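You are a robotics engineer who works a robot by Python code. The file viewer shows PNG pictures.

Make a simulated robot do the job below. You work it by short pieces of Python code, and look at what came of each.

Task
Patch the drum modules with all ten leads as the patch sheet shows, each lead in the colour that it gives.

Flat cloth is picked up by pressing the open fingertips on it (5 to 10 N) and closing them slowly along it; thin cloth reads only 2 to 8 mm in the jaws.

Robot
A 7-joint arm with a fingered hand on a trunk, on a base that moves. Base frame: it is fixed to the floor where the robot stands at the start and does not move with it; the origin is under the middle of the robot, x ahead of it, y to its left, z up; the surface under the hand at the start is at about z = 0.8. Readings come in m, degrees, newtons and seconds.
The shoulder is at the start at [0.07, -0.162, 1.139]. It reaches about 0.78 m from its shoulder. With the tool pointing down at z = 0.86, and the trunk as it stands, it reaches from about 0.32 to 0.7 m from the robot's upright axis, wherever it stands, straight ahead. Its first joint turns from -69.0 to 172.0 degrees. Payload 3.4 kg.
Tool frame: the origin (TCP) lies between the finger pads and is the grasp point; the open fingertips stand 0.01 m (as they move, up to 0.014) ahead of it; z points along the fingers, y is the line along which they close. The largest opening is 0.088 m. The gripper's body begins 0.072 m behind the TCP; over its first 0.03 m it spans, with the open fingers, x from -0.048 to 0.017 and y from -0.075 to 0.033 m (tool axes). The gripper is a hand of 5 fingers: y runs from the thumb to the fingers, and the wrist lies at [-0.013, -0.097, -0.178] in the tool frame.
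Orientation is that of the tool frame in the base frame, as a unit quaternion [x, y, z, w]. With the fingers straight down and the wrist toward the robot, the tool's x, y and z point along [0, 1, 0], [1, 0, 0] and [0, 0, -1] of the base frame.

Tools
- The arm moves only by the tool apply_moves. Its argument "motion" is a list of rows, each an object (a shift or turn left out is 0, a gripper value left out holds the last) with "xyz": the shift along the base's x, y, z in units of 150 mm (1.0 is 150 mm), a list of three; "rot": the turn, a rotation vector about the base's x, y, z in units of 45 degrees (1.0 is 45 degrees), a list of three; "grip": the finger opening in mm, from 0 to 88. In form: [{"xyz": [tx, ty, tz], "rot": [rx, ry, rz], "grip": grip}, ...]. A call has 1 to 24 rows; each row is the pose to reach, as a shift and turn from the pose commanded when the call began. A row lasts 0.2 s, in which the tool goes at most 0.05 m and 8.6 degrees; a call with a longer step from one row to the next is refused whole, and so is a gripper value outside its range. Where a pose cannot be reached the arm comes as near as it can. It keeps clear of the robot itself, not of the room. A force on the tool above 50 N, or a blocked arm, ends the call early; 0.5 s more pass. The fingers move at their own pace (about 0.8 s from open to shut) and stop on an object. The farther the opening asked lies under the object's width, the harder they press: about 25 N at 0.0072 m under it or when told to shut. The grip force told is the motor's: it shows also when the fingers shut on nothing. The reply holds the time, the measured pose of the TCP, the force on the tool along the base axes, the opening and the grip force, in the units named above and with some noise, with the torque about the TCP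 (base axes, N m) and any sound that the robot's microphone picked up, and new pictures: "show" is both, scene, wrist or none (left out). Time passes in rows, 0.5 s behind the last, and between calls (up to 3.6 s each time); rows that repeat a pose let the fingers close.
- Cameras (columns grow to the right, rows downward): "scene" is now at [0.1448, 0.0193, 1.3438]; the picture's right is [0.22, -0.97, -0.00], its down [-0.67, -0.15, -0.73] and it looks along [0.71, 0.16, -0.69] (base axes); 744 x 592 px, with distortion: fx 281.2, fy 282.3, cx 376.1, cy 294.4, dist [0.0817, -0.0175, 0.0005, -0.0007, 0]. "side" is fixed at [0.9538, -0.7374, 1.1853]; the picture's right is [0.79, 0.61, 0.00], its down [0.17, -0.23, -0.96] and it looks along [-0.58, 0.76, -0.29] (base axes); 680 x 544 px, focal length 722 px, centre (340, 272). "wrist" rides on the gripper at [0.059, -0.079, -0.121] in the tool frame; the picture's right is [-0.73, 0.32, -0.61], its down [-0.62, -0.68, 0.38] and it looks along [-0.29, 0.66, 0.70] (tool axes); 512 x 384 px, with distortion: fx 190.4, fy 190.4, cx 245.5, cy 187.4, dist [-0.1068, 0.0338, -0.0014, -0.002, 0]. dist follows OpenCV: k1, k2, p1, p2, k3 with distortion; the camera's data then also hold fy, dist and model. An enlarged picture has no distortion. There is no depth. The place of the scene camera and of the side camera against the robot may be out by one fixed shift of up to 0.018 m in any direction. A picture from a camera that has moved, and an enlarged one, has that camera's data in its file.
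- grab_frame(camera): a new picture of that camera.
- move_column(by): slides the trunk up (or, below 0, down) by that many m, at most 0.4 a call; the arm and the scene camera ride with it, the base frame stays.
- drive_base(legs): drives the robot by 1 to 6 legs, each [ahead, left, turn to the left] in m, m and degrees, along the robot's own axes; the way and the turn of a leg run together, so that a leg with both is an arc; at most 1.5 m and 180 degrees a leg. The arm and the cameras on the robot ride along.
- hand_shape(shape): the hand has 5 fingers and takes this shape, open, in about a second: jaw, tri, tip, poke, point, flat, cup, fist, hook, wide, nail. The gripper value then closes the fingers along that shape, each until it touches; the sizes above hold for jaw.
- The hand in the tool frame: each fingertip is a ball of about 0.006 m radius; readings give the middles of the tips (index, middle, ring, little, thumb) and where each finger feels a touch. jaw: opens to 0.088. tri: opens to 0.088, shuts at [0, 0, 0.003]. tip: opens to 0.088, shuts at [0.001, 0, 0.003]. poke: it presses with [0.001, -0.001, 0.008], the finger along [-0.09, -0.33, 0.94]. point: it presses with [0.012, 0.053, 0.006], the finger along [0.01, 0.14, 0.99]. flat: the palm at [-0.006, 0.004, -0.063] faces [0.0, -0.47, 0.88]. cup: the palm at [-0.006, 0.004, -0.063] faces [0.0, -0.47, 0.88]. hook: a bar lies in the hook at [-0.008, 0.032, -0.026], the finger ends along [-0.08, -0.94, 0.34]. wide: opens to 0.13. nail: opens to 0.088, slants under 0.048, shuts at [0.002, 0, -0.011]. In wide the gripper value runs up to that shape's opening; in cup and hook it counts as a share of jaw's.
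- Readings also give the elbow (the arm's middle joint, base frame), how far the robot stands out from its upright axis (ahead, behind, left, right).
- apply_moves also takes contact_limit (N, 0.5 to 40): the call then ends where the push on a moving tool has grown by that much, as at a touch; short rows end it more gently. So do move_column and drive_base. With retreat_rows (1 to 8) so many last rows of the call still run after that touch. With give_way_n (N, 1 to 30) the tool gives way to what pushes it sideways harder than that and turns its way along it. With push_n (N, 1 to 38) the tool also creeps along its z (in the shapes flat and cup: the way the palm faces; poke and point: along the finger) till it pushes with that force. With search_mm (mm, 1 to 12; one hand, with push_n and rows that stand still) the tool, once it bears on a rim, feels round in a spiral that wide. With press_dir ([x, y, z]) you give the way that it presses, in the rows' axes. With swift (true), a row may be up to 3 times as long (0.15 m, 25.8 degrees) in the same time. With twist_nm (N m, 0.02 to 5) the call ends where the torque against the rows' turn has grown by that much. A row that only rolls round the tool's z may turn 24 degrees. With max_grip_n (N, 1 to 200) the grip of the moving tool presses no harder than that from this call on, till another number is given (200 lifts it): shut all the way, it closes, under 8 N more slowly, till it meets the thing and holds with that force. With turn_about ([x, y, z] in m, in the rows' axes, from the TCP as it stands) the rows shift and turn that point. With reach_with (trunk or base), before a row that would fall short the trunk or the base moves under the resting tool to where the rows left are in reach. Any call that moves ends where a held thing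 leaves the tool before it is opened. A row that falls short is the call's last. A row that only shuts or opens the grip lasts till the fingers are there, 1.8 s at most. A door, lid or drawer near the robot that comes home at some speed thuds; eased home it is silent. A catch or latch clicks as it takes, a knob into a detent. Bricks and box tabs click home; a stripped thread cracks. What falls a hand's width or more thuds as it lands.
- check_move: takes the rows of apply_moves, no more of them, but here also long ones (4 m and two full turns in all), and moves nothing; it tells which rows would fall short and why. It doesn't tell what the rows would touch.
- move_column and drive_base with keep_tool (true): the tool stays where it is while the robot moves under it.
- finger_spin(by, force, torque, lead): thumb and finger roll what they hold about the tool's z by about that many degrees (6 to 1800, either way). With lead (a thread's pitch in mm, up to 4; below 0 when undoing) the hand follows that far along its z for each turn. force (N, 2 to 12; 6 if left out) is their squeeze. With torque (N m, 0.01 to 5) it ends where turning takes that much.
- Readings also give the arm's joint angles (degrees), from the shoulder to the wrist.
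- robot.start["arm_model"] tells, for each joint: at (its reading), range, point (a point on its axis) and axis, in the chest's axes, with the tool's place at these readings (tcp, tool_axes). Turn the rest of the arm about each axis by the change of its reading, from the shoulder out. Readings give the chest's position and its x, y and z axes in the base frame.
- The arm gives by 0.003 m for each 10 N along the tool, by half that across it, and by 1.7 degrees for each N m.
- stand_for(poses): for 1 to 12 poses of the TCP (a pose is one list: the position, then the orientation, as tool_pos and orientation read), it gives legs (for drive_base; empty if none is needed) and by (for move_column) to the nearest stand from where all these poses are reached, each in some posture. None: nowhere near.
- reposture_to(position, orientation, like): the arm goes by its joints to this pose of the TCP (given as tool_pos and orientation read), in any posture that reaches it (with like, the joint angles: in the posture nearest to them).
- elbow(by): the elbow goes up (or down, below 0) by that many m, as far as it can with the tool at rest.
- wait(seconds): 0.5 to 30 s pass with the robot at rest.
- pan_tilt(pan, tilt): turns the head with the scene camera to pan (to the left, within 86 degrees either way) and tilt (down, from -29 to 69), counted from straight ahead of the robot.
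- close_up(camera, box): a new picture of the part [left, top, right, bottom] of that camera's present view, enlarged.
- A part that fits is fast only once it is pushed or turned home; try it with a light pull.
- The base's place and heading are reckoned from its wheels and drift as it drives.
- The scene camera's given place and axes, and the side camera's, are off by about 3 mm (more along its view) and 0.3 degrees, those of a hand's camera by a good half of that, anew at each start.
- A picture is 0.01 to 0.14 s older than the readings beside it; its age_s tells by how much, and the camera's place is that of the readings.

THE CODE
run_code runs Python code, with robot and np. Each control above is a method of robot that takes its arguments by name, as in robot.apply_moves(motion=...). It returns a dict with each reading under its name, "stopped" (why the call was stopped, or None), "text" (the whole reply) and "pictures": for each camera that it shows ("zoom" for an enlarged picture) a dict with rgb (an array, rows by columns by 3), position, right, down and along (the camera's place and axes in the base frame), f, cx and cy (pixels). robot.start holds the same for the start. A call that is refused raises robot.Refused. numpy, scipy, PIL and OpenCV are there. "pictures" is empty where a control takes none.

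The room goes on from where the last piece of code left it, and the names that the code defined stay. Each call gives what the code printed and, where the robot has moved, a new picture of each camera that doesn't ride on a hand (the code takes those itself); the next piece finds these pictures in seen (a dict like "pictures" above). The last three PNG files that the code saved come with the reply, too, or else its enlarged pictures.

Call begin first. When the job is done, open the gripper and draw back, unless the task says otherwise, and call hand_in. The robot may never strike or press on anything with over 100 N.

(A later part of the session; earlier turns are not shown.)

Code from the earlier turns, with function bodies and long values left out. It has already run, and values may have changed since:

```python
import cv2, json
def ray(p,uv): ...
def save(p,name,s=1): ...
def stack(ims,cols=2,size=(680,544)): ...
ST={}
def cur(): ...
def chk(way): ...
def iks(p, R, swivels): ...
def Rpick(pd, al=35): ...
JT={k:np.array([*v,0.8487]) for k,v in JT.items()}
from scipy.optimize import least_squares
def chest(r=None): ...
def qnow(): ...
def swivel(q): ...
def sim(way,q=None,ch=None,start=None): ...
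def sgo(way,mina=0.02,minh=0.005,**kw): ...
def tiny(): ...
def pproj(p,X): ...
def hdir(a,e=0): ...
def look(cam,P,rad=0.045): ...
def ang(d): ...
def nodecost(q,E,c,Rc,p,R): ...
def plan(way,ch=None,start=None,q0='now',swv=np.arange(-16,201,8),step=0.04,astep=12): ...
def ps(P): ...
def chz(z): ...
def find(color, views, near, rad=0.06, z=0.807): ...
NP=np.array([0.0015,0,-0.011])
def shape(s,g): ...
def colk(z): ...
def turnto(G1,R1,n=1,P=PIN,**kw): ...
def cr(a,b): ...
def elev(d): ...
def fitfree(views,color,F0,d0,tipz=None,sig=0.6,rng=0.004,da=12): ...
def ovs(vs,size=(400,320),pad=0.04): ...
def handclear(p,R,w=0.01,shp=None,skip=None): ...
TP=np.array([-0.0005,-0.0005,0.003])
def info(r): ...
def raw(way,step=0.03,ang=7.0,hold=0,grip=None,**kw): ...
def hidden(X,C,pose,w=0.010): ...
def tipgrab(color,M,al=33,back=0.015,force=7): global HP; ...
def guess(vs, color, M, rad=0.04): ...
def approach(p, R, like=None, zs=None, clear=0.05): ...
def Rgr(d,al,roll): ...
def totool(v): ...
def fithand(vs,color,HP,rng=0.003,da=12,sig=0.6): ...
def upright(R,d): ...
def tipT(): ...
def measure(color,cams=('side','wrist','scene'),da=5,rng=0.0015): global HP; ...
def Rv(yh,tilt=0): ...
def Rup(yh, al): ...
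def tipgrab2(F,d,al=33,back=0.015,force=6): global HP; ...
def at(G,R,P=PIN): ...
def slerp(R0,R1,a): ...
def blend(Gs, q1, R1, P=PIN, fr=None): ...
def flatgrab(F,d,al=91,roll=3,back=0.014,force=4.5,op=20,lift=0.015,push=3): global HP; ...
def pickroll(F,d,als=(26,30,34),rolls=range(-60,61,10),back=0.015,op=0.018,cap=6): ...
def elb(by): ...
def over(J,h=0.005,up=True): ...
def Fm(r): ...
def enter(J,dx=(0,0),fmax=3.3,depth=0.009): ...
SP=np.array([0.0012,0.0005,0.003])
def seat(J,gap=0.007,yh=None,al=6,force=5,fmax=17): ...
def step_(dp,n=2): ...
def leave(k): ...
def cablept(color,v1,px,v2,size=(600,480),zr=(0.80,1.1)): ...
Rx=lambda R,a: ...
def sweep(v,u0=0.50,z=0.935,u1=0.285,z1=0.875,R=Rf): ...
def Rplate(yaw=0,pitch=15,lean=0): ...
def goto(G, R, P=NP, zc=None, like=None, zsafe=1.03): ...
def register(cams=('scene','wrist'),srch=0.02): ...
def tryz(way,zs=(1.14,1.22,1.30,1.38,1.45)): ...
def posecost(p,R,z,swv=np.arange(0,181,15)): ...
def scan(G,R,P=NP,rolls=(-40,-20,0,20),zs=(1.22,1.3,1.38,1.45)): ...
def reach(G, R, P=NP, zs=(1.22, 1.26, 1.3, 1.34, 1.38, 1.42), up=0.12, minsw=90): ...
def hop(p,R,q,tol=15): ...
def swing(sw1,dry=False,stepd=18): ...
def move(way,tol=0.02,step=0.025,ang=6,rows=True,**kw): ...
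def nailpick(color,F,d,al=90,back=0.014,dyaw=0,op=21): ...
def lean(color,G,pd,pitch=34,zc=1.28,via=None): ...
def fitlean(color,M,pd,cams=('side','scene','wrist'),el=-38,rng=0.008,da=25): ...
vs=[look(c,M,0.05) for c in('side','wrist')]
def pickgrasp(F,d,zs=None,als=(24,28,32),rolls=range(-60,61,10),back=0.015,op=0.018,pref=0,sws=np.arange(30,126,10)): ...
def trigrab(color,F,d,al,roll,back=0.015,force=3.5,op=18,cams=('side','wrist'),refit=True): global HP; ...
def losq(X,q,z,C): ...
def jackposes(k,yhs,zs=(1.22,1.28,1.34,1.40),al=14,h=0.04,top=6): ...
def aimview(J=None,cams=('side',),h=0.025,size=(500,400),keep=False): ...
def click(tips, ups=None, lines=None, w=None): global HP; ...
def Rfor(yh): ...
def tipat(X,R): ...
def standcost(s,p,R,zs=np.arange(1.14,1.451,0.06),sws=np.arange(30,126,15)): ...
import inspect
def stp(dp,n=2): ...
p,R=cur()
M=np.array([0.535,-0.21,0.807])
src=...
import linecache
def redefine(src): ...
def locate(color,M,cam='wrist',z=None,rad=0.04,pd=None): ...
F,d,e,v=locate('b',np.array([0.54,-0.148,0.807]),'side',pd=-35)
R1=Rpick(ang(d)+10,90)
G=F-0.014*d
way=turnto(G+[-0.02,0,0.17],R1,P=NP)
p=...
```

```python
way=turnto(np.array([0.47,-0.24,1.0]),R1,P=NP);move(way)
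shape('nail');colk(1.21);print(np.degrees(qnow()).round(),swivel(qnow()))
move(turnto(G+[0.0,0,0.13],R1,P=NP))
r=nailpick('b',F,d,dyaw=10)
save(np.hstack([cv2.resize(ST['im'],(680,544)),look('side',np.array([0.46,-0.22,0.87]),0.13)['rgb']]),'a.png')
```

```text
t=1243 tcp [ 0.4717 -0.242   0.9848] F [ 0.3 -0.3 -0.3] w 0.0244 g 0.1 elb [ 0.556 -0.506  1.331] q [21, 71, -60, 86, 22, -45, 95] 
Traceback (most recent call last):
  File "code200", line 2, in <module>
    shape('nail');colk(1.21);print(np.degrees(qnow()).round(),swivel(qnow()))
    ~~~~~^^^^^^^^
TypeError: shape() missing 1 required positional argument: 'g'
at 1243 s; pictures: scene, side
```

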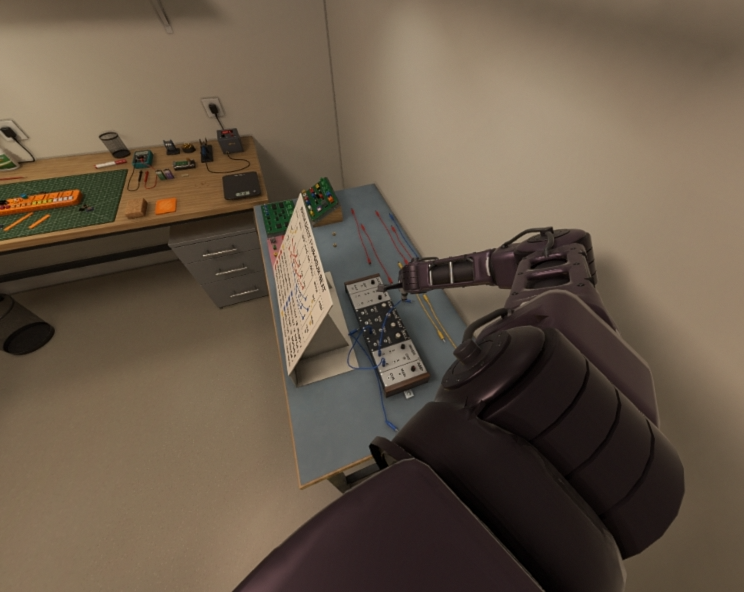

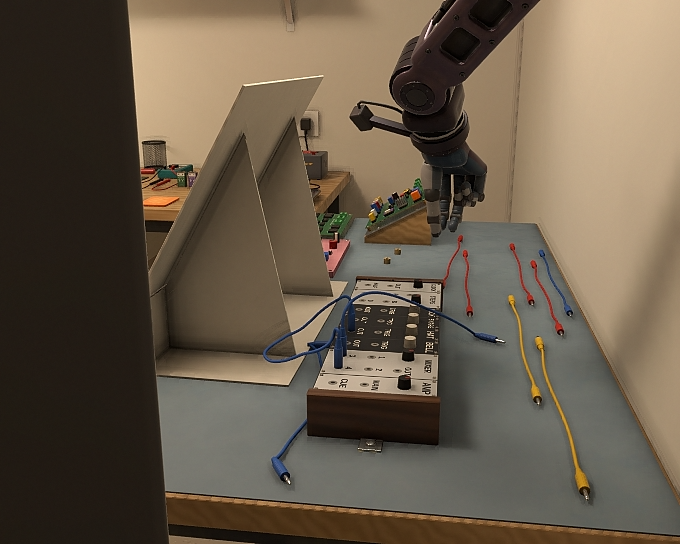

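```python
shape('nail',21);colk(1.21);print(np.degrees(qnow()).round(),swivel(qnow()))
move(turnto(G+[0.0,0,0.13],R1,P=NP))
r=nailpick('b',F,d,dyaw=10)
save(np.hstack([cv2.resize(ST['im'],(680,544)),look('side',np.array([0.46,-0.22,0.87]),0.13)['rgb']]),'a.png')
```

```text
[ 39.  95. -53. 113.  51. -64.  78.] 101.87085150744761
t=1252 tcp [ 0.5412 -0.1501  0.9244] F [-0.   0.1  0.5] w 0.0210 g 0.0 elb [ 0.568 -0.493  1.163] q [40, 79, -52, 75, 55, -51, 53] 
plug mid [ 0.5423 -0.1521  0.807 ] ang -30.3 err 0.14
(34.5, 'case', [4, -37, -40])
touch [ 0.5389 -0.1494  0.8103] True
w 0.0060 g 5.0 F [-0.3 -0.1 -0.1] tips [[3.3, 6.2, -11.3], [1.8, -11.6, -11.9]] touch [[2.6, 1.3, -10.9], [0.9, -6.7, -10.7]]
at 1262 s; pictures: scene, side, a.png
```

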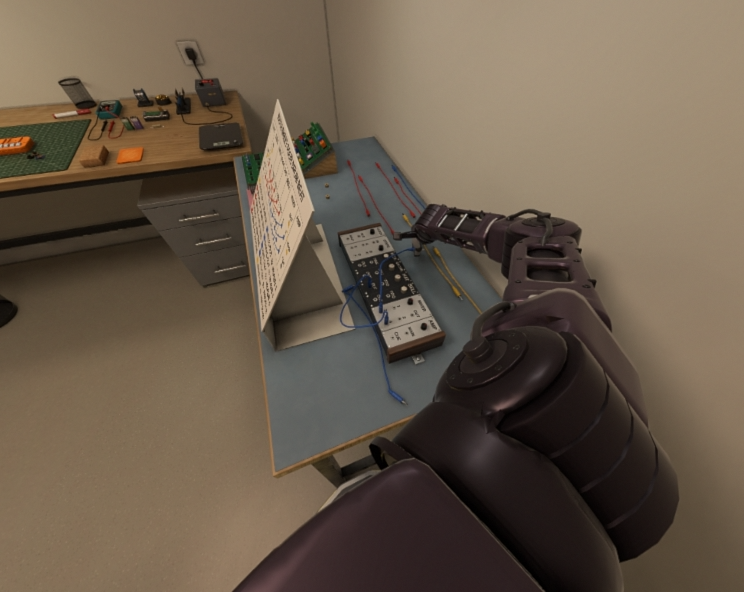

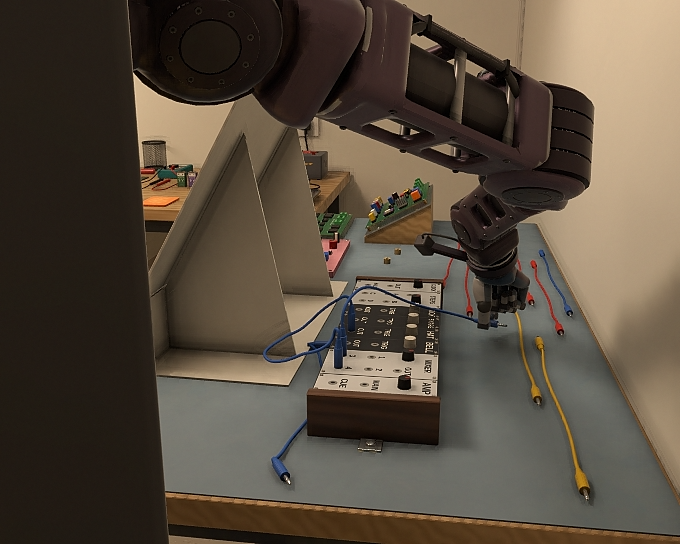

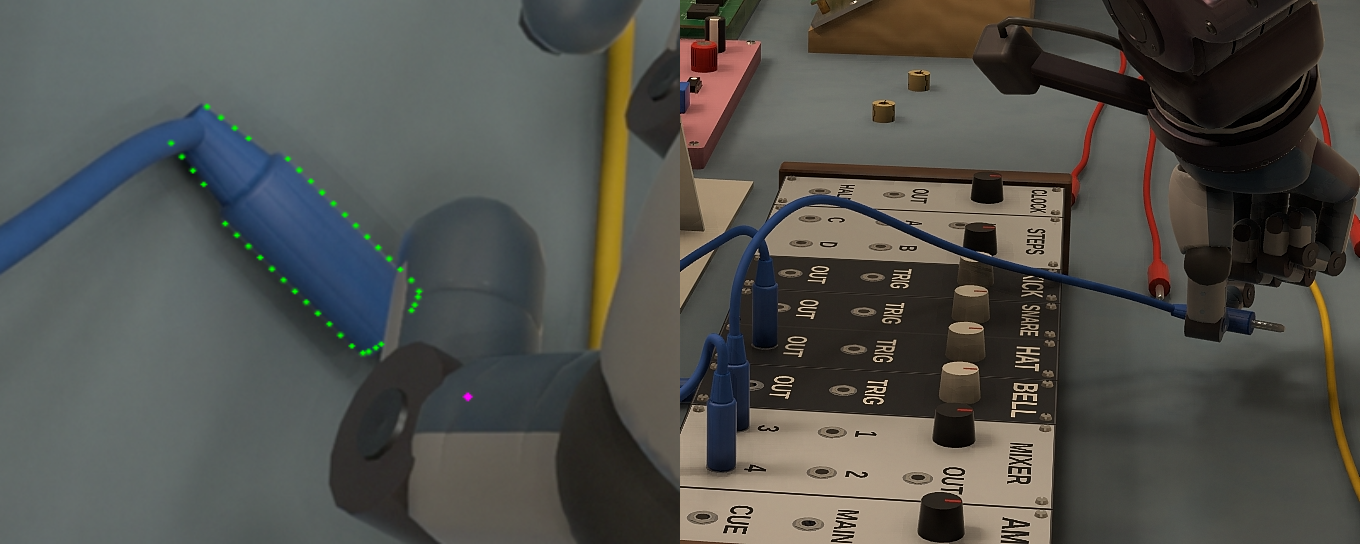

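```python
print(jackposes('S_O',[30,45,60,75,90,105,120,135,150]))
i0=lean('b',[0.516,-0.192,0.832],5,pitch=28,zc=None)
p,R=ST['cmd'];move([at(p+R@NP+[-0.0,0.0,0.03],Rpick(0,90),NP)])
F,d,ims=fitlean('b',[0.513,-0.193,0.822],5,cams=('side','scene','wrist'))
save(stack(ims+[cv2.resize(i0['rgb'],(400,320))],2,(400,320)),'a.png')
```

```text
30 none
3.8 45 1.4 0 (12.3, 'H_O') 30 [5, 22, 1, 81, -16, -61, 80] 0.047 -0.041
3.6 60 1.4 0 (7.3, 'H_O') 90 [19, 55, -53, 83, 4, -51, 114] 0.096 -0.017
2.1 75 1.22 0 (5.0, 'H_O') 100 [38, 81, -61, 111, 29, -52, 97] 0.095 0.031
0.1 90 1.22 3 (6.7, 'H_O') 80 [-3, 69, -6, 106, 43, -49, 56] 0.082 0.061
0.1 105 1.28 3 (11.3, 'H_O') 100 [17, 75, -43, 92, 61, -23, 37] 0.118 0.059
0.2 120 1.22 3 (14.1, 'case') 100 [30, 81, -50, 90, 101, -29, -7] 0.099 0.065
0.2 135 1.22 3 (14.1, 'case') 90 [27, 74, -38, 80, 113, -46, -34] 0.094 0.065
0.2 150 1.22 3 (14.1, 'case') 90 [43, 71, -53, 68, 124, -59, -55] 0.097 0.065
[(np.float64(0.1), 90, 1.22, 3, (6.7, 'H_O'), np.int64(80), [-3, 69, -6, 106, 43, -49, 56], np.float64(0.082), np.float64(0.061)), (np.float64(0.1), 90, 1.28, 3, (6.7, 'H_O'), np.int64(100), [18, 75, -46, 99, 31, -33, 78], np.float64(0.103), np.float64(0.055)), (np.float64(0.1), 105, 1.28, 3, (11.3, 'H_O'), np.int64(100), [17, 75, -43, 92, 61, -23, 37], np.float64(0.118), np.float64(0.059)), (np.float64(0.1), 105, 1.34, 3, (11.3, 'H_O'), np.int64(110), [33, 71, -70, 82, 53, -11, 47], np.float64(0.118), np.float64(0.053)), (np.float64(0.1), 105, 1.4, 3, (11.3, 'H_O'), np.int64(110), [29, 62, -70, 68, 76, -4, 21], np.float64(0.118), np.float64(0.048)), (np.float64(0.2), 105, 1.22, 3, (11.3, 'H_O'), np.int64(80), [-3, 69, -5, 99, 64, -43, 26], np.float64(0.082), np.float64(0.065)), (np.float64(0.2), 120, 1.22, 3, (14.1, 'case'), np.int64(100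), [30, 81, -50, 90, 101, -29, -7], np.float64(0.099), np.float64(0.065)), (np.float64(0.2), 120, 1.28, 3, (14.1, 'case'), np.int64(100), [25, 74, -49, 83, 104, -25, -16], np.float64(0.136), np.float64(0.059)), (np.float64(0.2), 120, 1.34, 3, (14.1, 'case'), np.int64(100), [24, 66, -52, 72, 114, -22, -31], np.float64(0.136), np.float64(0.053)), (np.float64(0.2), 120, 1.4, 3, (14.1, 'case'), np.int64(120), [41, 60, -88, 57, -6, 18, 100], np.float64(0.136), np.float64(0.048)), (np.float64(0.2), 135, 1.22, 3, (14.1, 'case'), np.int64(90), [27, 74, -38, 80, 113, -46, -34], np.float64(0.094), np.float64(0.065)), (np.float64(0.2), 135, 1.28, 3, (14.1, 'case'), np.int64(90), [24, 68, -40, 72, 115, -43, -43], np.float64(0.144), np.float64(0.059)), (np.float64(0.2), 135, 1.34, 3, (14.1, 'case'), np.int64(90), [26, 60, -44, 60, 120, -42, -55], np.float64(0.153), np.float64(0.053)), (np.float64(0.2), 150, 1.22, 3, (14.1, 'case'), np.int64(90), [43, 71, -53, 68, 124, -59, -55], np.float64(0.097), np.float64(0.065)), (np.float64(0.2), 150, 1.28, 3, (14.1, 'case'), np.int64(90), [38, 64, -52, 58, 124, -57, -63], np.float64(0.147), np.float64(0.059)), (np.float64(1.1), 90, 1.34, 1, (6.7, 'H_O'), np.int64(100), [18, 68, -50, 89, 23, -27, 81], np.float64(0.103), np.float64(0.05)), (np.float64(1.6), 90, 1.4, 0, (6.7, 'H_O'), np.int64(90), [11, 56, -40, 76, 24, -22, 68], np.float64(0.103), np.float64(0.046)), (np.float64(2.1), 75, 1.22, 0, (5.0, 'H_O'), np.int64(100), [38, 81, -61, 111, 29, -52, 97], np.float64(0.095), np.float64(0.031)), (np.float64(2.1), 75, 1.28, 0, (5.0, 'H_O'), np.int64(100), [27, 74, -57, 103, 20, -48, 100], np.float64(0.095), np.float64(0.024)), (np.float64(2.1), 75, 1.34, 0, (5.0, 'H_O'), np.int64(100), [23, 67, -58, 94, 12, -42, 104], np.float64(0.095), np.float64(0.019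)), (np.float64(2.1), 75, 1.4, 0, (5.0, 'H_O'), np.int64(90), [13, 56, -45, 81, 6, -36, 97], np.float64(0.095), np.float64(0.016)), (np.float64(3.6), 60, 1.4, 0, (7.3, 'H_O'), np.int64(90), [19, 55, -53, 83, 4, -51, 114], np.float64(0.096), np.float64(-0.017)), (np.float64(3.7), 60, 1.28, 0, (7.3, 'H_O'), np.int64(100), [40, 72, -71, 105, 19, -63, 116], np.float64(0.096), np.float64(-0.006)), (np.float64(3.7), 60, 1.34, 0, (7.3, 'H_O'), np.int64(100), [32, 65, -69, 95, 11, -57, 119], np.float64(0.096), np.float64(-0.013)), (np.float64(3.8), 45, 1.4, 0, (12.3, 'H_O'), np.int64(30), [5, 22, 1, 81, -16, -61, 80], np.float64(0.047), np.float64(-0.041)), (np.float64(3.8), 60, 1.22, 0, (7.3, 'H_O'), np.int64(110), [88, 76, -118, 112, 28, -63, 122], np.float64(0.096), np.float64(0.004)), (np.float64(3.9), 45, 1.34, 0, (12.3, 'H_O'), np.int64(120), [69, 59, -117, 94, 23, -65, 148], np.float64(0.107), np.float64(-0.031)), (np.float64(4.1), 45, 1.28, 0, (12.3, 'H_O'), np.int64(120), [85, 64, -127, 104, 28, -69, 145], np.float64(0.107), np.float64(-0.02))]
t=1265 tcp [ 0.5117 -0.1926  0.8205] F [ 0.3  0.7 -1. ] w 0.0045 g 5.0 elb [ 0.556 -0.508  1.093] q [15, 68, -34, 47, 135, -39, -36] 
t=1271 tcp [ 0.5321 -0.1921  0.9129] F [ 1.3 -0.1 -0.1] w 0.0199 g 0.1 elb [ 0.595 -0.523  1.195] q [23, 89, -47, 84, 70, -33, 34] 
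tip [ 0.5498 -0.1982  0.8035] ang -32.0 el -25.1 n 120 score 0.044 offs [-0.  -0.5  0.2 -0.3 -1.   0.3]
tip [ 0.5498 -0.1982  0.8035] ang -32.0 el -25.1 n 120 score 0.044 offs [ 0.  -0.5  0.2 -0.3 -1.   0.3]
at 1271 s; pictures: scene, side, a.png
```

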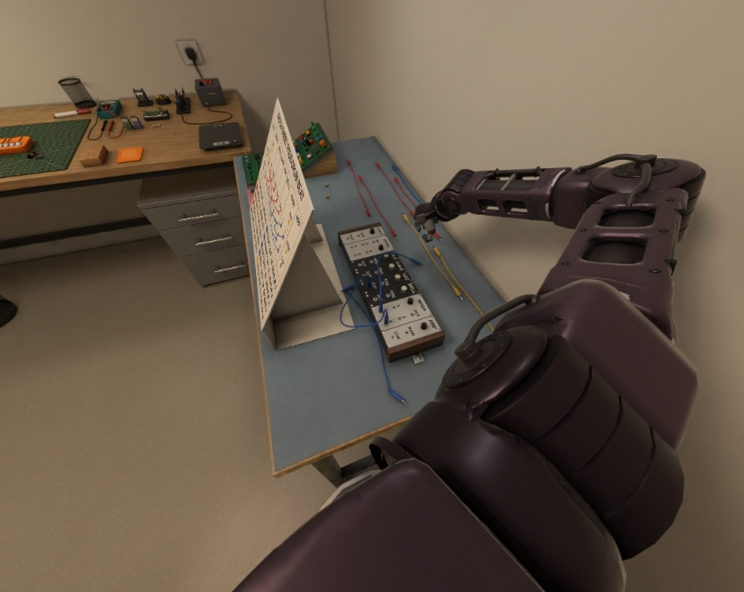

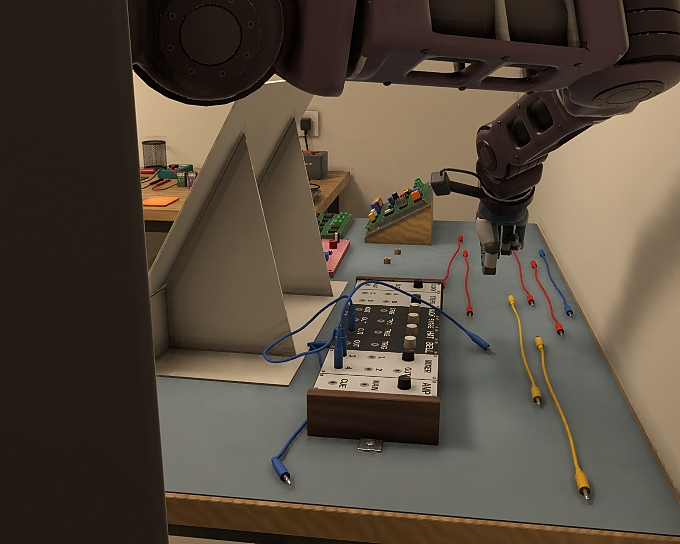

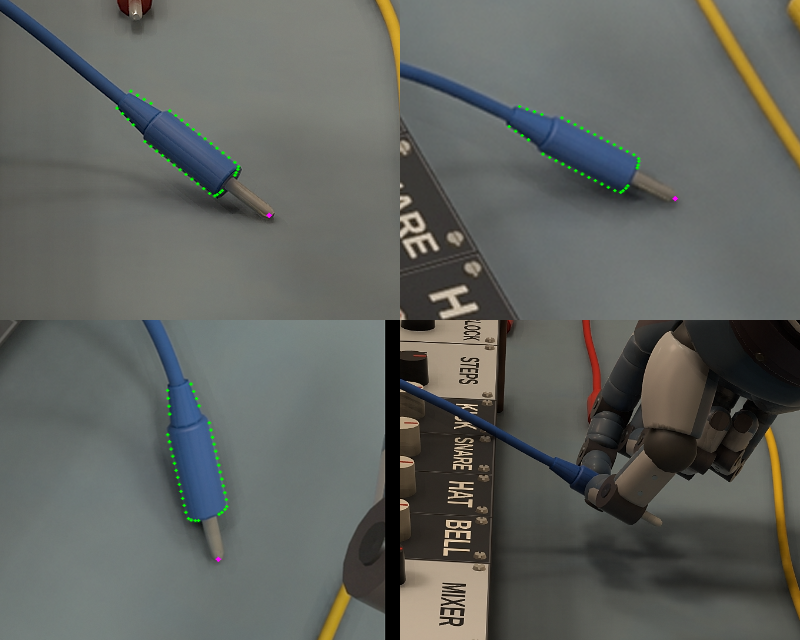

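```python
print(TP,SP,NP)
for als in [(24,),(28,),(32,),(36,)]:
    try: o=pickgrasp(F,d,als=als,pref=20)
    except Exception as e: print(als,'none')
```

```text
[-0.0005 -0.0005  0.003 ] [0.0012 0.0005 0.003 ] [ 0.0015  0.     -0.011 ]
(24,) none
(28,) none
(32,) none
6.5 36 0 1.211 120 [  69.   59. -110.   63.   47.  -66.   78.] 15 (3.5, 'case', [3, -26, -41])
at 1271 s; pictures: none, as the robot has not moved
```

```python
def pretri(F,d,al,roll,sw,zc=None,back=0.015,op=18,dist=0.03):
    Rk=Rgr(d,al,roll);p=F-back*d-Rk@TP;p0,R0=ST['cmd']
    if p0[2]<p[2]+0.1: move([(np.r_[p0[:2],p[2]+0.11],R0)])
    shape('tri',op)
    if zc and abs(zc-chest()[0][2])>0.02: colk(zc)
    hi=p-Rk[:,2]*dist+[0,0,0.07];move([(hi,Rk)])
    if abs(swivel(qnow())-sw)>12: swing(sw)
    print(sim([(p-Rk[:,2]*dist,Rk),(p,Rk)]))
    sgo([(p-Rk[:,2]*dist,Rk)],step=0.012,hold=1,minh=-0.001,contact_limit=3)
pretri(F,d,36,0,118)
vs=[look(c,F-0.015*d,0.05) for c in ('side','wrist')];F,d=fitfree(vs,'b',F,d,tipz=0.8035,rng=0.004,da=10);save(stack(ovs(vs),2,(400,320)),'a.png')
```

```text
t=1272 tcp [ 0.5315 -0.1912  0.9282] F [-0.2  0.4  0.4] w 0.0199 g 0.0 elb [ 0.596 -0.526  1.203] q [23, 91, -46, 86, 71, -34, 34] 
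Traceback (most recent call last):
  File "code204", line 10, in <module>
    pretri(F,d,36,0,118)
    ~~~~~~^^^^^^^^^^^^^^
  File "code204", line 6, in pretri
    hi=p-Rk[:,2]*dist+[0,0,0.07];move([(hi,Rk)])
                                 ~~~~^^^^^^^^^^^
  File "code169", line 7, in move
    if not P['ok'] or P['jump']>50 or P['marg']<5: raise RuntimeError('no plan %s | sim %s'%(ps(P),s))
                                                   ^^^^^^^^^^^^^^^^^^^^^^^^^^^^^^^^^^^^^^^^^^^^^^^^^^^
RuntimeError: no plan {'ok': True, 'cost': 5.5, 'arm': 0.059, 'hand': 0.1, 'self': 0.187, 'marg': 3, 'jump': 35, 'q0': array([ 59.,  86., -78.,  87.,  56., -48.,  49.]), 'q1': array([  86.,   65., -113.,   75.,   49.,  -78.,   72.])} | sim {'q': array([ 77.,  66., -99.,  75.,  45., -81.,  69.]), 'arm': 0.052, 'hand': 0.099, 'marg': 0, 'err': 0.0, 'jump': 29, 'sw': 105}
at 1275 s; pictures: scene, side
```

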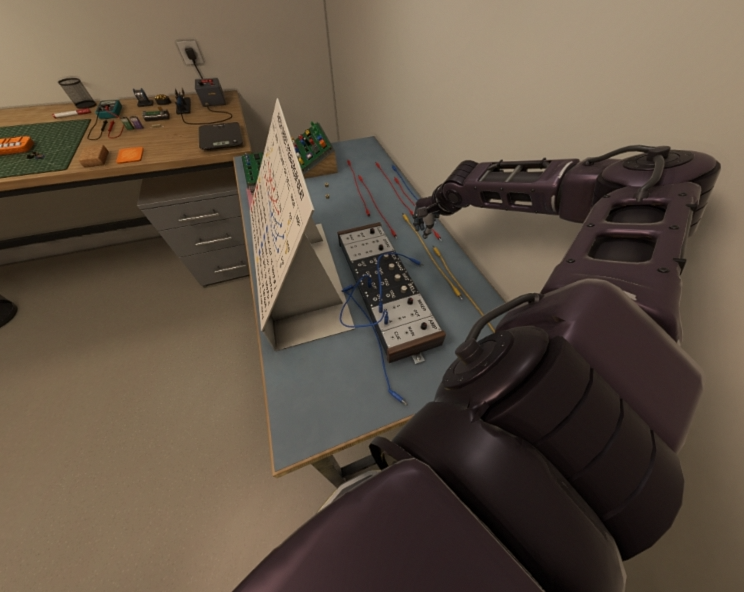

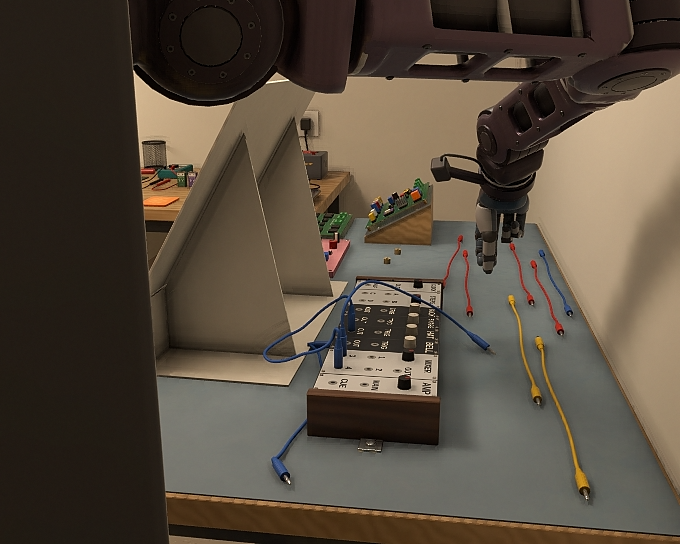

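```python
def zscan(poses,zs=(1.15,1.2,1.25,1.3,1.35,1.4,1.44),sws=np.arange(30,126,10)):
    out=[]
    for z in zs:
        cc,Rc=chz(z);bst=None
        for s in sws:
            for _,q,E in iks(Rc.T@(poses[0][0]-cc),Rc.T@poses[0][1],[s]):
                cs=[nodecost(q,E,cc,Rc,*poses[0])];qq=q;ok=True
                for p,R in poses[1:]:
                    S=iks(Rc.T@(p-cc),Rc.T@R,[s])
                    if not S: ok=False;break
                    _,q2,E2=min(S,key=lambda t:abs(t[1]-qq).max());cs.append(nodecost(q2,E2,cc,Rc,p,R));qq=q2
                if not ok: continue
                cs=np.array(cs);k=cs[:,0].sum()-0.01*min(cs[:,4].min(),30)+0.03*abs(q-qnow()).sum()
                if bst is None or k<bst[0]: bst=(round(float(k),2),z,int(s),np.degrees(q).round().astype(int).tolist(),'marg',int(cs[:,4].min()),'arm',round(float(cs[:,1].min()),3))
        if bst: out.append(bst)
    out.sort()
    for o in out[:4]: print(*o)
    return out
for al,roll in [(36,0),(36,10),(38,10),(40,20)]:
    Rk=Rgr(d,al,roll);p=F-0.015*d-Rk@TP;print(al,roll,handclear(p,Rk,0.018,'tri'))
    zscan([(p-Rk[:,2]*0.03+[0,0,0.05],Rk),(p,Rk)])
```

```text
36 0 [(3.5, 'case', [3, -26, -41]), (3.9, 'mat', [7, 15, 3]), (17.2, 'knob', [8, -22, -68])]
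0.12 1.3 120 [67, 55, -109, 57, 48, -65, 78] marg 16 arm 0.108
0.36 1.25 120 [79, 60, -117, 67, 50, -69, 78] marg 11 arm 0.108
0.74 1.2 120 [92, 63, -126, 74, 54, -73, 76] marg 8 arm 0.107
1.39 1.15 120 [106, 64, -136, 79, 58, -76, 74] marg 5 arm 0.105
36 10 [(-2.1, 'case', [4, -25, -47]), (4.2, 'mat', [0, -16, 3]), (11.7, 'knob', [-12, -30, -100])]
0.44 1.3 120 [65, 54, -109, 61, 39, -71, 91] marg 9 arm 0.092
0.94 1.25 120 [77, 59, -116, 71, 42, -76, 91] marg 5 arm 0.092
1.48 1.2 120 [90, 62, -125, 78, 46, -79, 89] marg 1 arm 0.091
38 10 [(-0.6, 'case', [4, -25, -47]), (4.2, 'mat', [0, -16, 3]), (13.3, 'knob', [-12, -30, -100])]
0.36 1.3 120 [66, 55, -109, 63, 39, -70, 93] marg 10 arm 0.095
0.81 1.25 120 [77, 60, -117, 73, 42, -75, 92] marg 6 arm 0.095
1.31 1.2 120 [91, 63, -126, 80, 45, -78, 90] marg 3 arm 0.093
2.04 1.15 120 [105, 65, -136, 85, 49, -80, 88] marg 0 arm 0.092
40 20 [(-5.1, 'case', [4, -25, -47]), (1.9, 'mat', [0, -16, 3]), (3.4, 'knob', [-12, -30, -100])]
0.72 1.3 30 [19, 28, 4, 66, -34, -75, 56] marg 5 arm 0.07
1.55 1.25 120 [74, 60, -116, 76, 34, -81, 105] marg 0 arm 0.078
at 1275 s; pictures: none, as the robot has not moved
```

```python
pretri(F,d,36,0,120,zc=1.31)
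vs=[look(c,F-0.015*d,0.05) for c in ('side','wrist')];F,d=fitfree(vs,'b',F,d,tipz=0.8035,rng=0.004,da=10);save(stack(ovs(vs),2,(400,320)),'a.png')
```

```text
planner
t=1280 tcp [ 0.5129 -0.1749  0.9134] F [ 0.4 -0.1  0.1] w 0.0168 g 0.0 elb [ 0.476 -0.428  1.213] q [59, 57, -91, 60, 40, -71, 73] 
t=1281 tcp [ 0.5143 -0.1754  0.9144] F [-0.3 -0.5 -0.4] w 0.0168 g 0.1 elb [ 0.473 -0.42   1.232] q [67, 57, -105, 60, 46, -67, 76] 
{'q': array([  51.,   39., -103.,   24.,   52.,  -49.,   70.]), 'arm': 0.079, 'hand': 0.01, 'marg': 17, 'err': 0.0, 'jump': 10, 'sw': 124}
t=1284 tcp [ 0.5137 -0.1743  0.8445] F [ 1.5 -0.4  0.1] w 0.0168 g 0.1 elb [ 0.424 -0.422  1.173] q [56, 45, -102, 38, 48, -56, 74] 
tip [ 0.5511 -0.1949  0.8026] ang -19.4 el -29.8 n 60 score 0.074 offs [ 0.1  0.1 -0.2  0. ]
at 1285 s; pictures: scene, side, a.png
```

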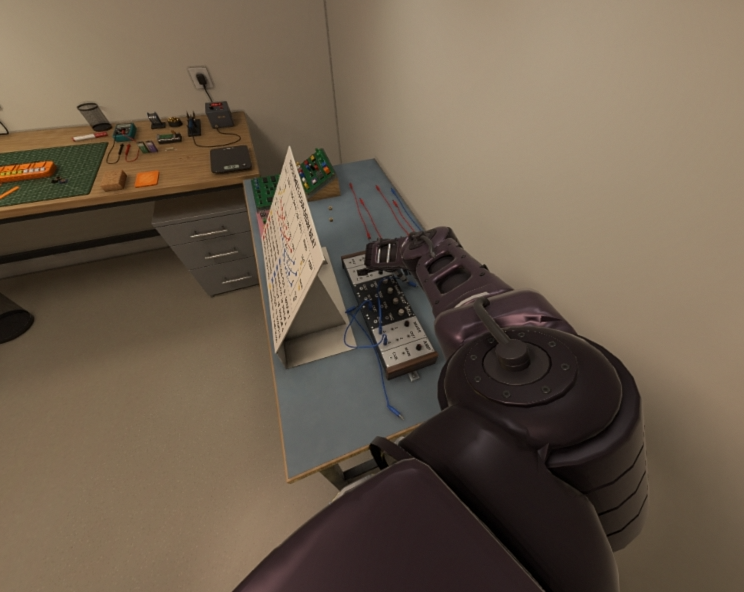

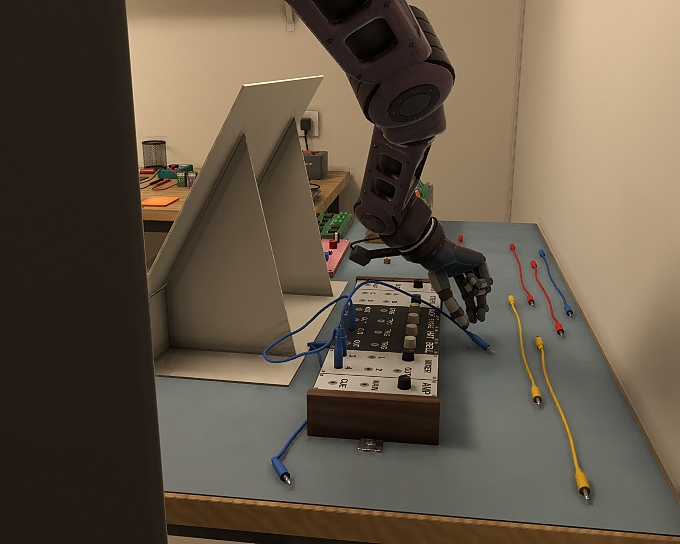

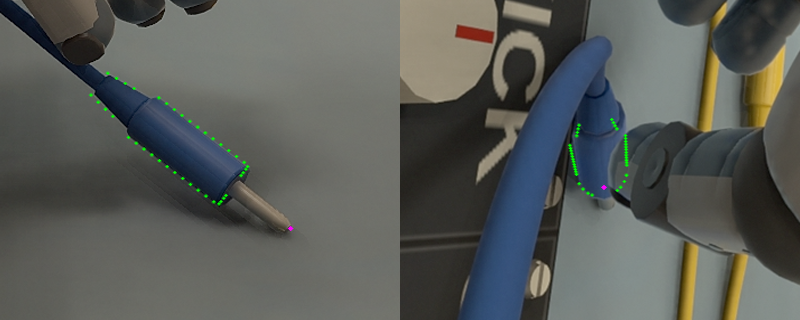

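```python
vs=[look(c,F-0.015*d,0.05) for c in ('side','wrist','scene')];F,d=fitfree(vs,'b',F,d,tipz=0.8038,rng=0.003,da=8)
for al in (32,34,36):
    for roll in (-8,0):
        Rk=Rgr(d,al,roll);print(al,roll,handclear(F-0.015*d-Rk@TP,Rk,0.018,'tri')[:2])
save(stack(ovs(vs),3,(400,320)),'a.png')
```

```text
tip [ 0.5505 -0.1941  0.802 ] ang -17.2 el -32.8 n 99 score 0.095 offs [ 0.3  0.6 -0.3  0.2 -0.2 -0.3]
32 -8 [(4.5, 'mat', [7, 15, 3]), (13.3, 'case', [3, -26, -41])]
32 0 [(6.2, 'mat', [7, 15, 3]), (9.7, 'case', [3, -26, -41])]
34 -8 [(4.7, 'mat', [7, 15, 3]), (14.9, 'case', [3, -26, -41])]
34 0 [(6.5, 'mat', [7, 15, 3]), (11.2, 'case', [3, -26, -41])]
36 -8 [(4.9, 'mat', [7, 15, 3]), (16.4, 'case', [3, -26, -41])]
36 0 [(6.7, 'mat', [7, 15, 3]), (12.7, 'case', [3, -26, -41])]
at 1285 s; pictures: a.png
```

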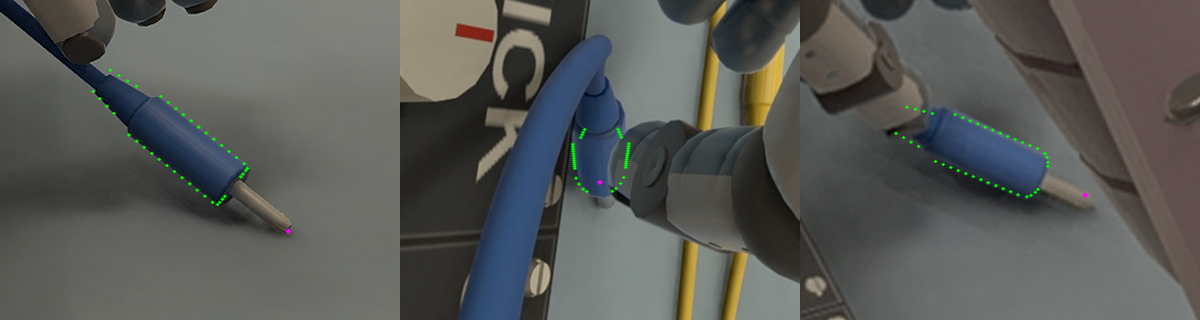

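```python
def handfit(vs,tips,tails,size=(400,320),pad=0.04):
    # pixels in the pictures of ovs(): pin tip and top of the taper
    ot=[];ob=[]
    for v,(F,d),a,b in zip(vs,ST['fit'],tips,tails):
        c=pproj(v,(F-0.008*d)[None])[0];D=(F-v['position'])@v['along'];s=size[0]/(2*pad*v['f']/D);un=lambda q:c+(np.array(q,float)-np.array(size)/2)/s
        rn=lambda q:(lambda r:r/np.linalg.norm(r))(ray(v,un(q)))
        if a is not None: ot.append((v['position'],rn(a)))
        if b is not None: ob.append((v['position'],rn(b)))
    F,d=ST['fit'][0];X0=F+0.014*d
    def f(x):
        X=X0+x[:3]/1e3;dd=hdir(x[3],x[4]);return np.concatenate([cr(X-o,r)*1e3 for o,r in ot]+[cr(X-0.048*dd-o,r)*1e3 for o,r in ob]+[[(X[2]-0.8035)*1e3*0.7]])
    s=least_squares(f,[0,0,0,ang(d),elev(d)]);x=s.x;d=hdir(x[3],x[4]);F=X0+x[:3]/1e3-0.014*d;ST['fit']=[(F,d)]*len(vs)
    print('tip',F+0.014*d,'ang %.1f el %.1f cost %.1f'%(x[3],x[4],s.cost));return F,d
F,d=handfit(vs,[(292,227),(207,207),(293,207)],[(101,82),(200,82),None])
for al in (32,34,36):
    for roll in (-8,0):
        Rk=Rgr(d,al,roll);print(al,roll,handclear(F-0.015*d-Rk@TP,Rk,0.018,'tri')[:2])
save(stack(ovs(vs),3,(400,320)),'a.png')
```

```text
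tip [ 0.5505 -0.1988  0.8041] ang -32.8 el -24.7 cost 1.2
32 -8 [(1.9, 'mat', [7, 15, 3]), (5.2, 'case', [4, -25, -47])]
32 0 [(1.0, 'case', [4, -25, -47]), (3.8, 'mat', [7, 15, 3])]
34 -8 [(2.1, 'mat', [7, 15, 3]), (6.6, 'case', [3, -26, -41])]
34 0 [(2.6, 'case', [4, -25, -47]), (4.0, 'mat', [7, 15, 3])]
36 -8 [(2.4, 'mat', [7, 15, 3]), (8.0, 'case', [3, -26, -41])]
36 0 [(4.0, 'case', [3, -26, -41]), (4.3, 'mat', [7, 15, 3])]
at 1285 s; pictures: a.png
```

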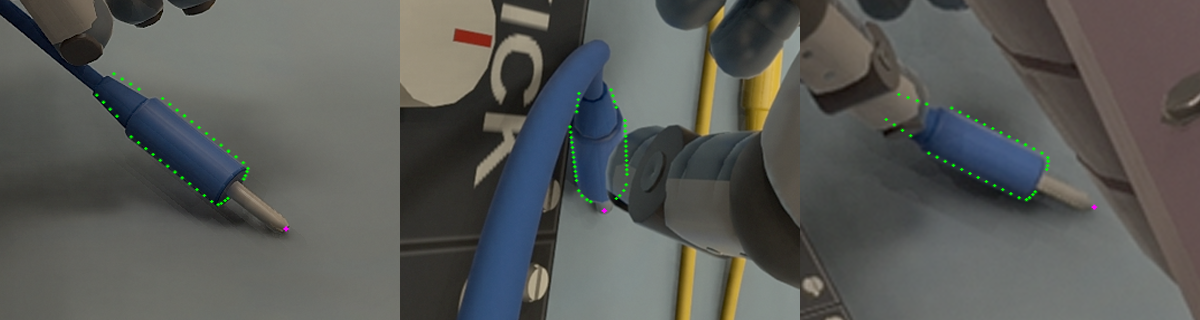

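```python
trigrab('b',F,d,35,-2,refit=False)
aimview(None,cams=('side','wrist'),h=0.035)
```

```text
(3.7, 'mat', [7, 15, 3])
w 0.0029 g 3.3 F [ 0.8 -0.2  0.6] tips [[7.8, 9.7, 3.6], [-6.7, 8.3, 3.9], [-0.3, -8.9, 3.5]] touch [[4.3, 5.1, 2.1], [-5.2, 4.4, 5.2], [0.0, -4.0, 2.9]]  
w 0.0028 g 3.5 F [ 0.1  0.4 -0.2] tips [[7.8, 9.7, 3.6], [-6.7, 8.3, 3.9], [-0.3, -8.9, 3.5]] touch [[4.7, 5.5, 1.8], [-4.6, 3.9, 5.1], [0.0, -4.1, 2.4]]  
side [247 247] side [193 163] 
wrist [179 289] wrist [210 250] wrist [303 134]
at 1291 s; pictures: scene, side, a.png
```

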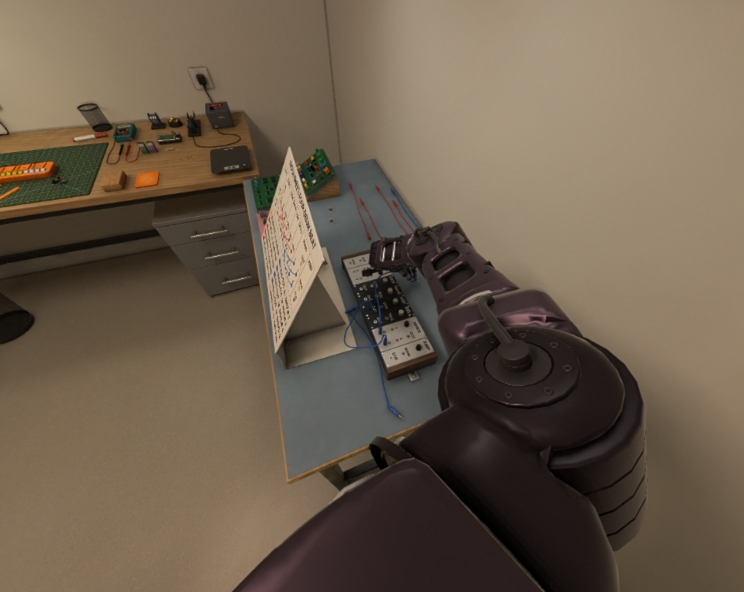

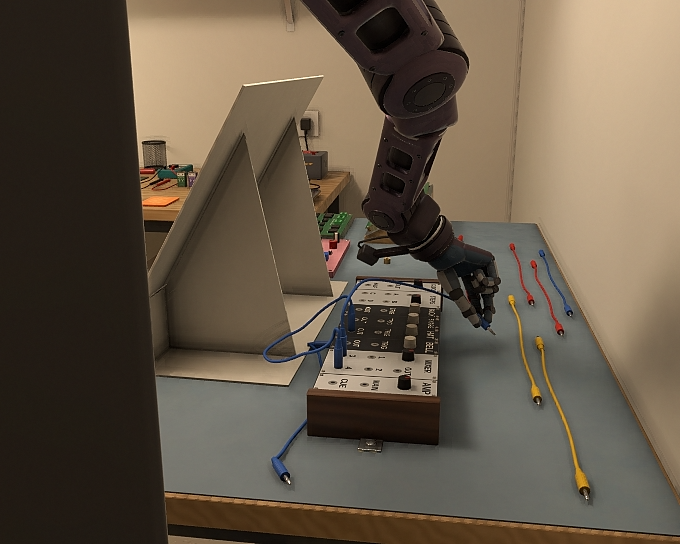

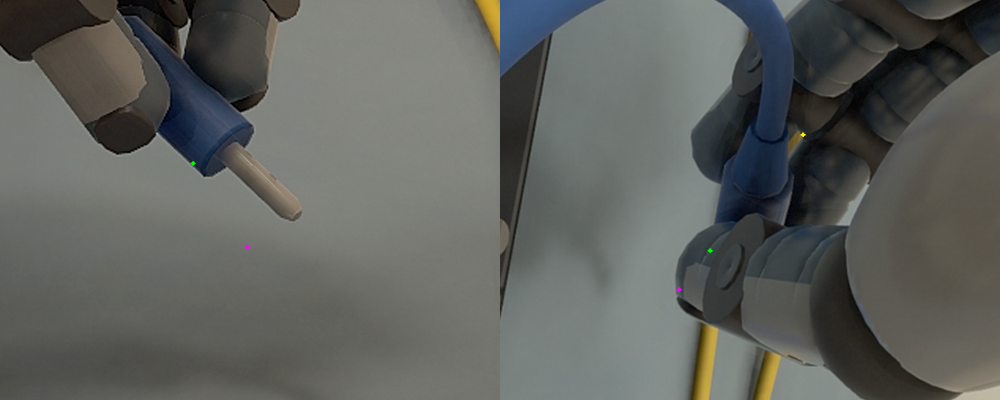

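```python
click([(299,217),None],[(160,75),None],lines={1:[(268,140),(252,215)]})
J=JT['S_O']
for yh in (100,110,120,130):
    R=Rfor(yh);print(yh,handclear(J+[0,0,-0.007]-R@tipT(),R,0.01,'tri'))
yh=118
p,R=cur();X=p+R@tipT()
way=[tipat(X+[-0.02,0,0.06],slerp(R,Rfor(yh),0.25)),tipat([0.47,-0.19,0.915],slerp(R,Rfor(yh),0.6)),tipat([0.41,-0.2,0.91],Rfor(yh)),tipat(J+[0.002,0,0.04],Rfor(yh))]
print(sim(way),chk(way)[:100]);print(ps(plan(way,swv=np.arange(8,137,8))))
```

```text
tip [ 0.5486 -0.1986  0.8309] tilt [ 39.1 -31.8] | tool tip [-14.7   0.8  28.4] alpha 30.8 beta -5.4 cost 3.2
100 [(11.0, 'H_O', [0, -20, -14]), (14.5, 'case', [-8, 11, 3]), (27.3, 'knob', [-35, 3, -36])]
110 [(14.5, 'case', [-8, 11, 3]), (14.7, 'H_O', [0, -14, -3]), (29.1, 'knob', [-33, -3, -36])]
120 [(14.5, 'case', [-8, 11, 3]), (17.2, 'H_O', [0, -13, 0]), (32.2, 'knob', [-38, 12, -36])]
130 [(14.5, 'case', [-8, 11, 3]), (19.4, 'H_O', [0, -12, 3]), (35.1, 'knob', [-33, -3, -36])]
{'q': array([ 37.,  68., -70.,  61., 159., -36., -57.]), 'arm': 0.086, 'hand': 0.054, 'marg': 5, 'err': 0.0, 'jump': 23, 'sw': 110} every row is in reach
fingertips at the last pose, as now bent (base frame): [[0.391, -0.008, 0.918]
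{'ok': True, 'cost': 5.8, 'arm': 0.084, 'hand': 0.07, 'self': 0.161, 'marg': 19, 'jump': 23, 'q0': array([ 55.,  61., -91.,  61.,  43., -57.,  70.]), 'q1': array([ 11.,  51.,  -6.,  61., 103., -55., -35.])}
at 1291 s; pictures: scene, side
```

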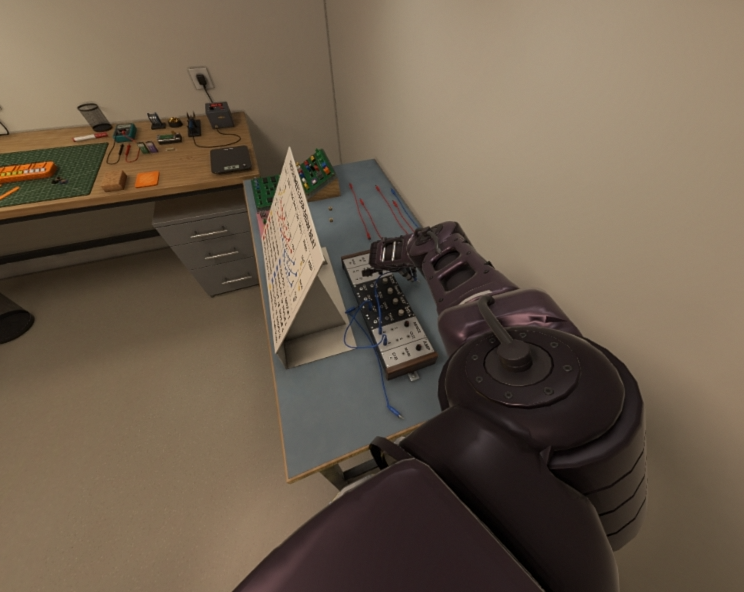

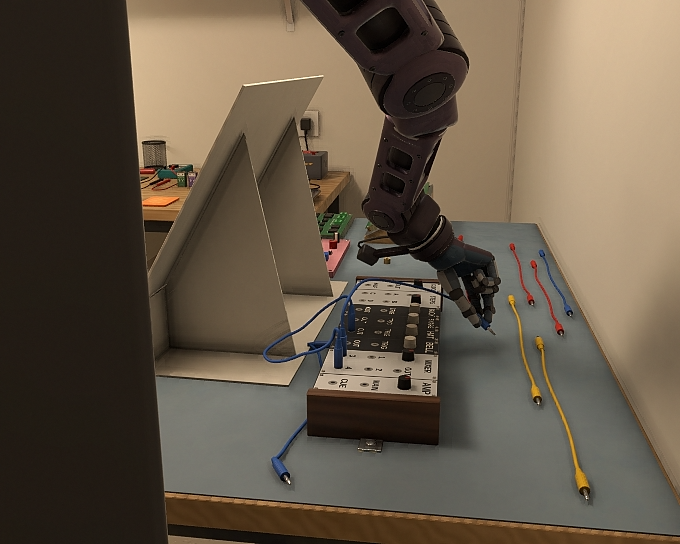

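```python
yh=110
way=[tipat(X+[-0.02,0,0.06],slerp(R,Rfor(yh),0.25)),tipat([0.47,-0.19,0.915],slerp(R,Rfor(yh),0.6))]
r=move(way,step=0.015,ang=5);swing(90)
r=move([tipat([0.41,-0.2,0.91],Rfor(yh)),tipat(J+[0.002,0,0.035],Rfor(yh))],step=0.015,ang=5);info(r)
aimview(J,cams=('side','scene','wrist'))
```

```text
t=1294 tcp [ 0.4595 -0.1882  0.9472] F [-0.3 -0.9 -1.6] w 0.0014 g 3.5 elb [ 0.561 -0.483  1.272] q [65, 78, -98, 79, 73, -26, 42] 
t=1297 tcp [ 0.461  -0.1883  0.945 ] F [-0.1 -0.5 -0. ] w 0.0017 g 3.0 elb [ 0.564 -0.514  1.21 ] q [15, 72, -30, 79, 65, -41, 31] 
t=1299 tcp [ 0.3693 -0.2191  0.9162] F [ 0.  -0.1  0.1] w 0.0025 g 3.7 elb [ 0.544 -0.531  1.147] q [6, 58, -16, 70, 110, -38, -25] 
w 0.0025 g 3.7 F [ 0.  -0.1  0.1] tips [[7.8, 9.7, 3.6], [-6.7, 8.3, 3.9], [0.9, -8.4, 3.0]] touch [[5.0, 4.5, 2.1], [-4.5, 4.1, 4.2], [-0.1, -4.2, 2.9]]  
side [250 266] side [250 133] 
scene [252 244] scene [248 156] 
wrist [212 353] wrist [228 286] wrist [278  87]
at 1300 s; pictures: scene, side, a.png
```

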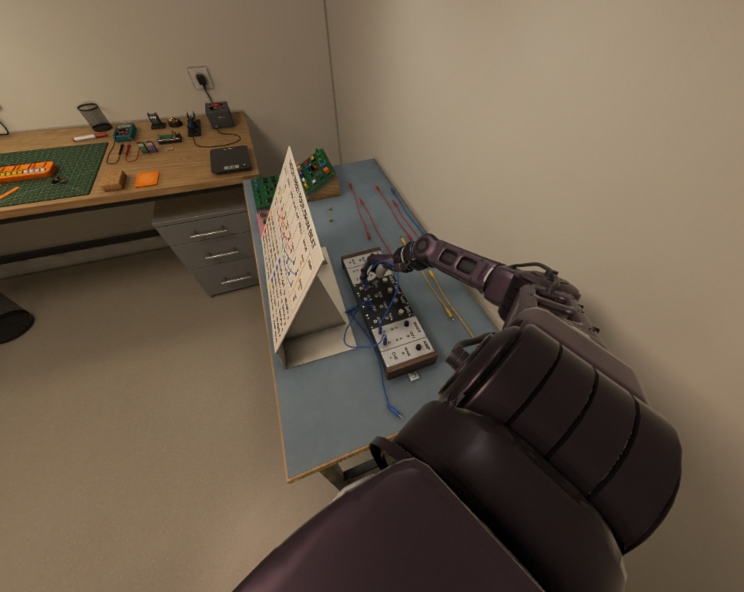

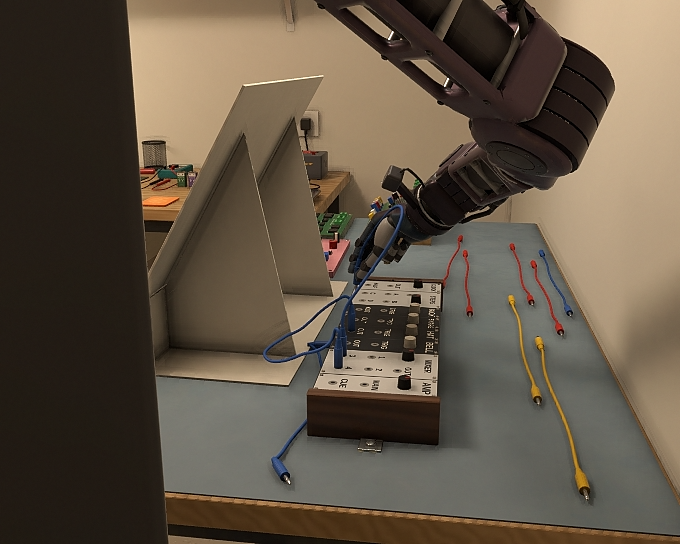

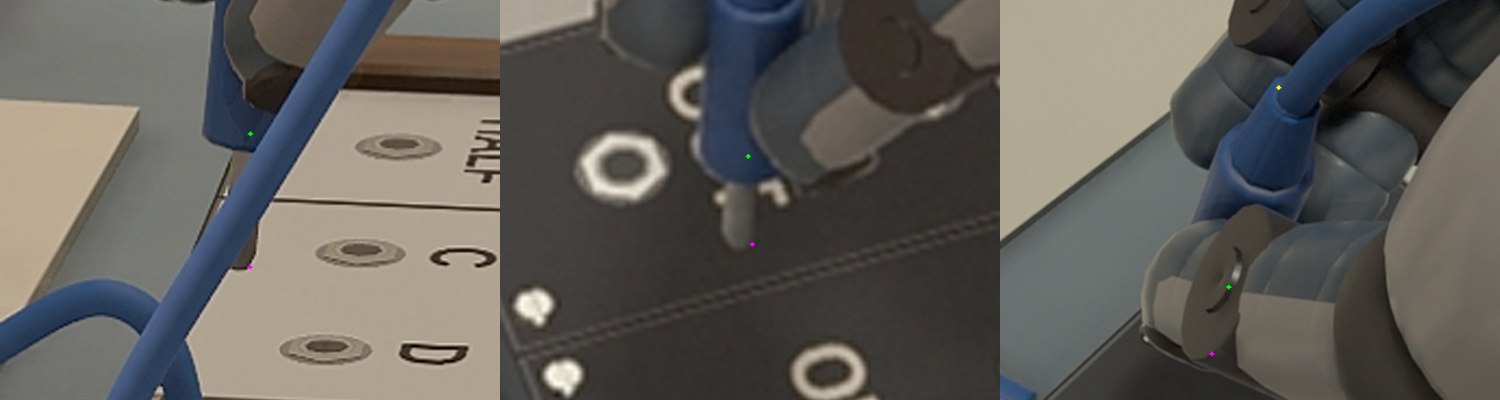

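```python
click([(241,269),(238,246),None],[(259,10),(256,15),None],lines={2:[(295,100),(262,195)]})
over(J,0.005)
aimview(J,cams=('side','scene'))
```

```text
tip [ 0.3652 -0.2154  0.8839] tilt [-4.   2.4] | tool tip [-14.4   1.7  29.4] alpha 27.7 beta -1.9 cost 0.9
clear [(13.0, 'case', [-8, 11, 3]), (14.8, 'H_O', [0, -16, -6])]
w 0.0025 g 3.6 F [ 0.2  0.3 -0.3] tips [[7.8, 9.7, 3.6], [-7.4, 7.4, 4.6], [0.9, -8.4, 3.0]] touch [[4.9, 5.2, 1.4], [-4.3, 4.5, 5.4], [0.4, -3.6, 3.4]]  
side [241 222] side [258 272] side [242  90] 
scene [241 215] scene [262 245] scene [237 129]
at 1302 s; pictures: scene, side, a.png
```

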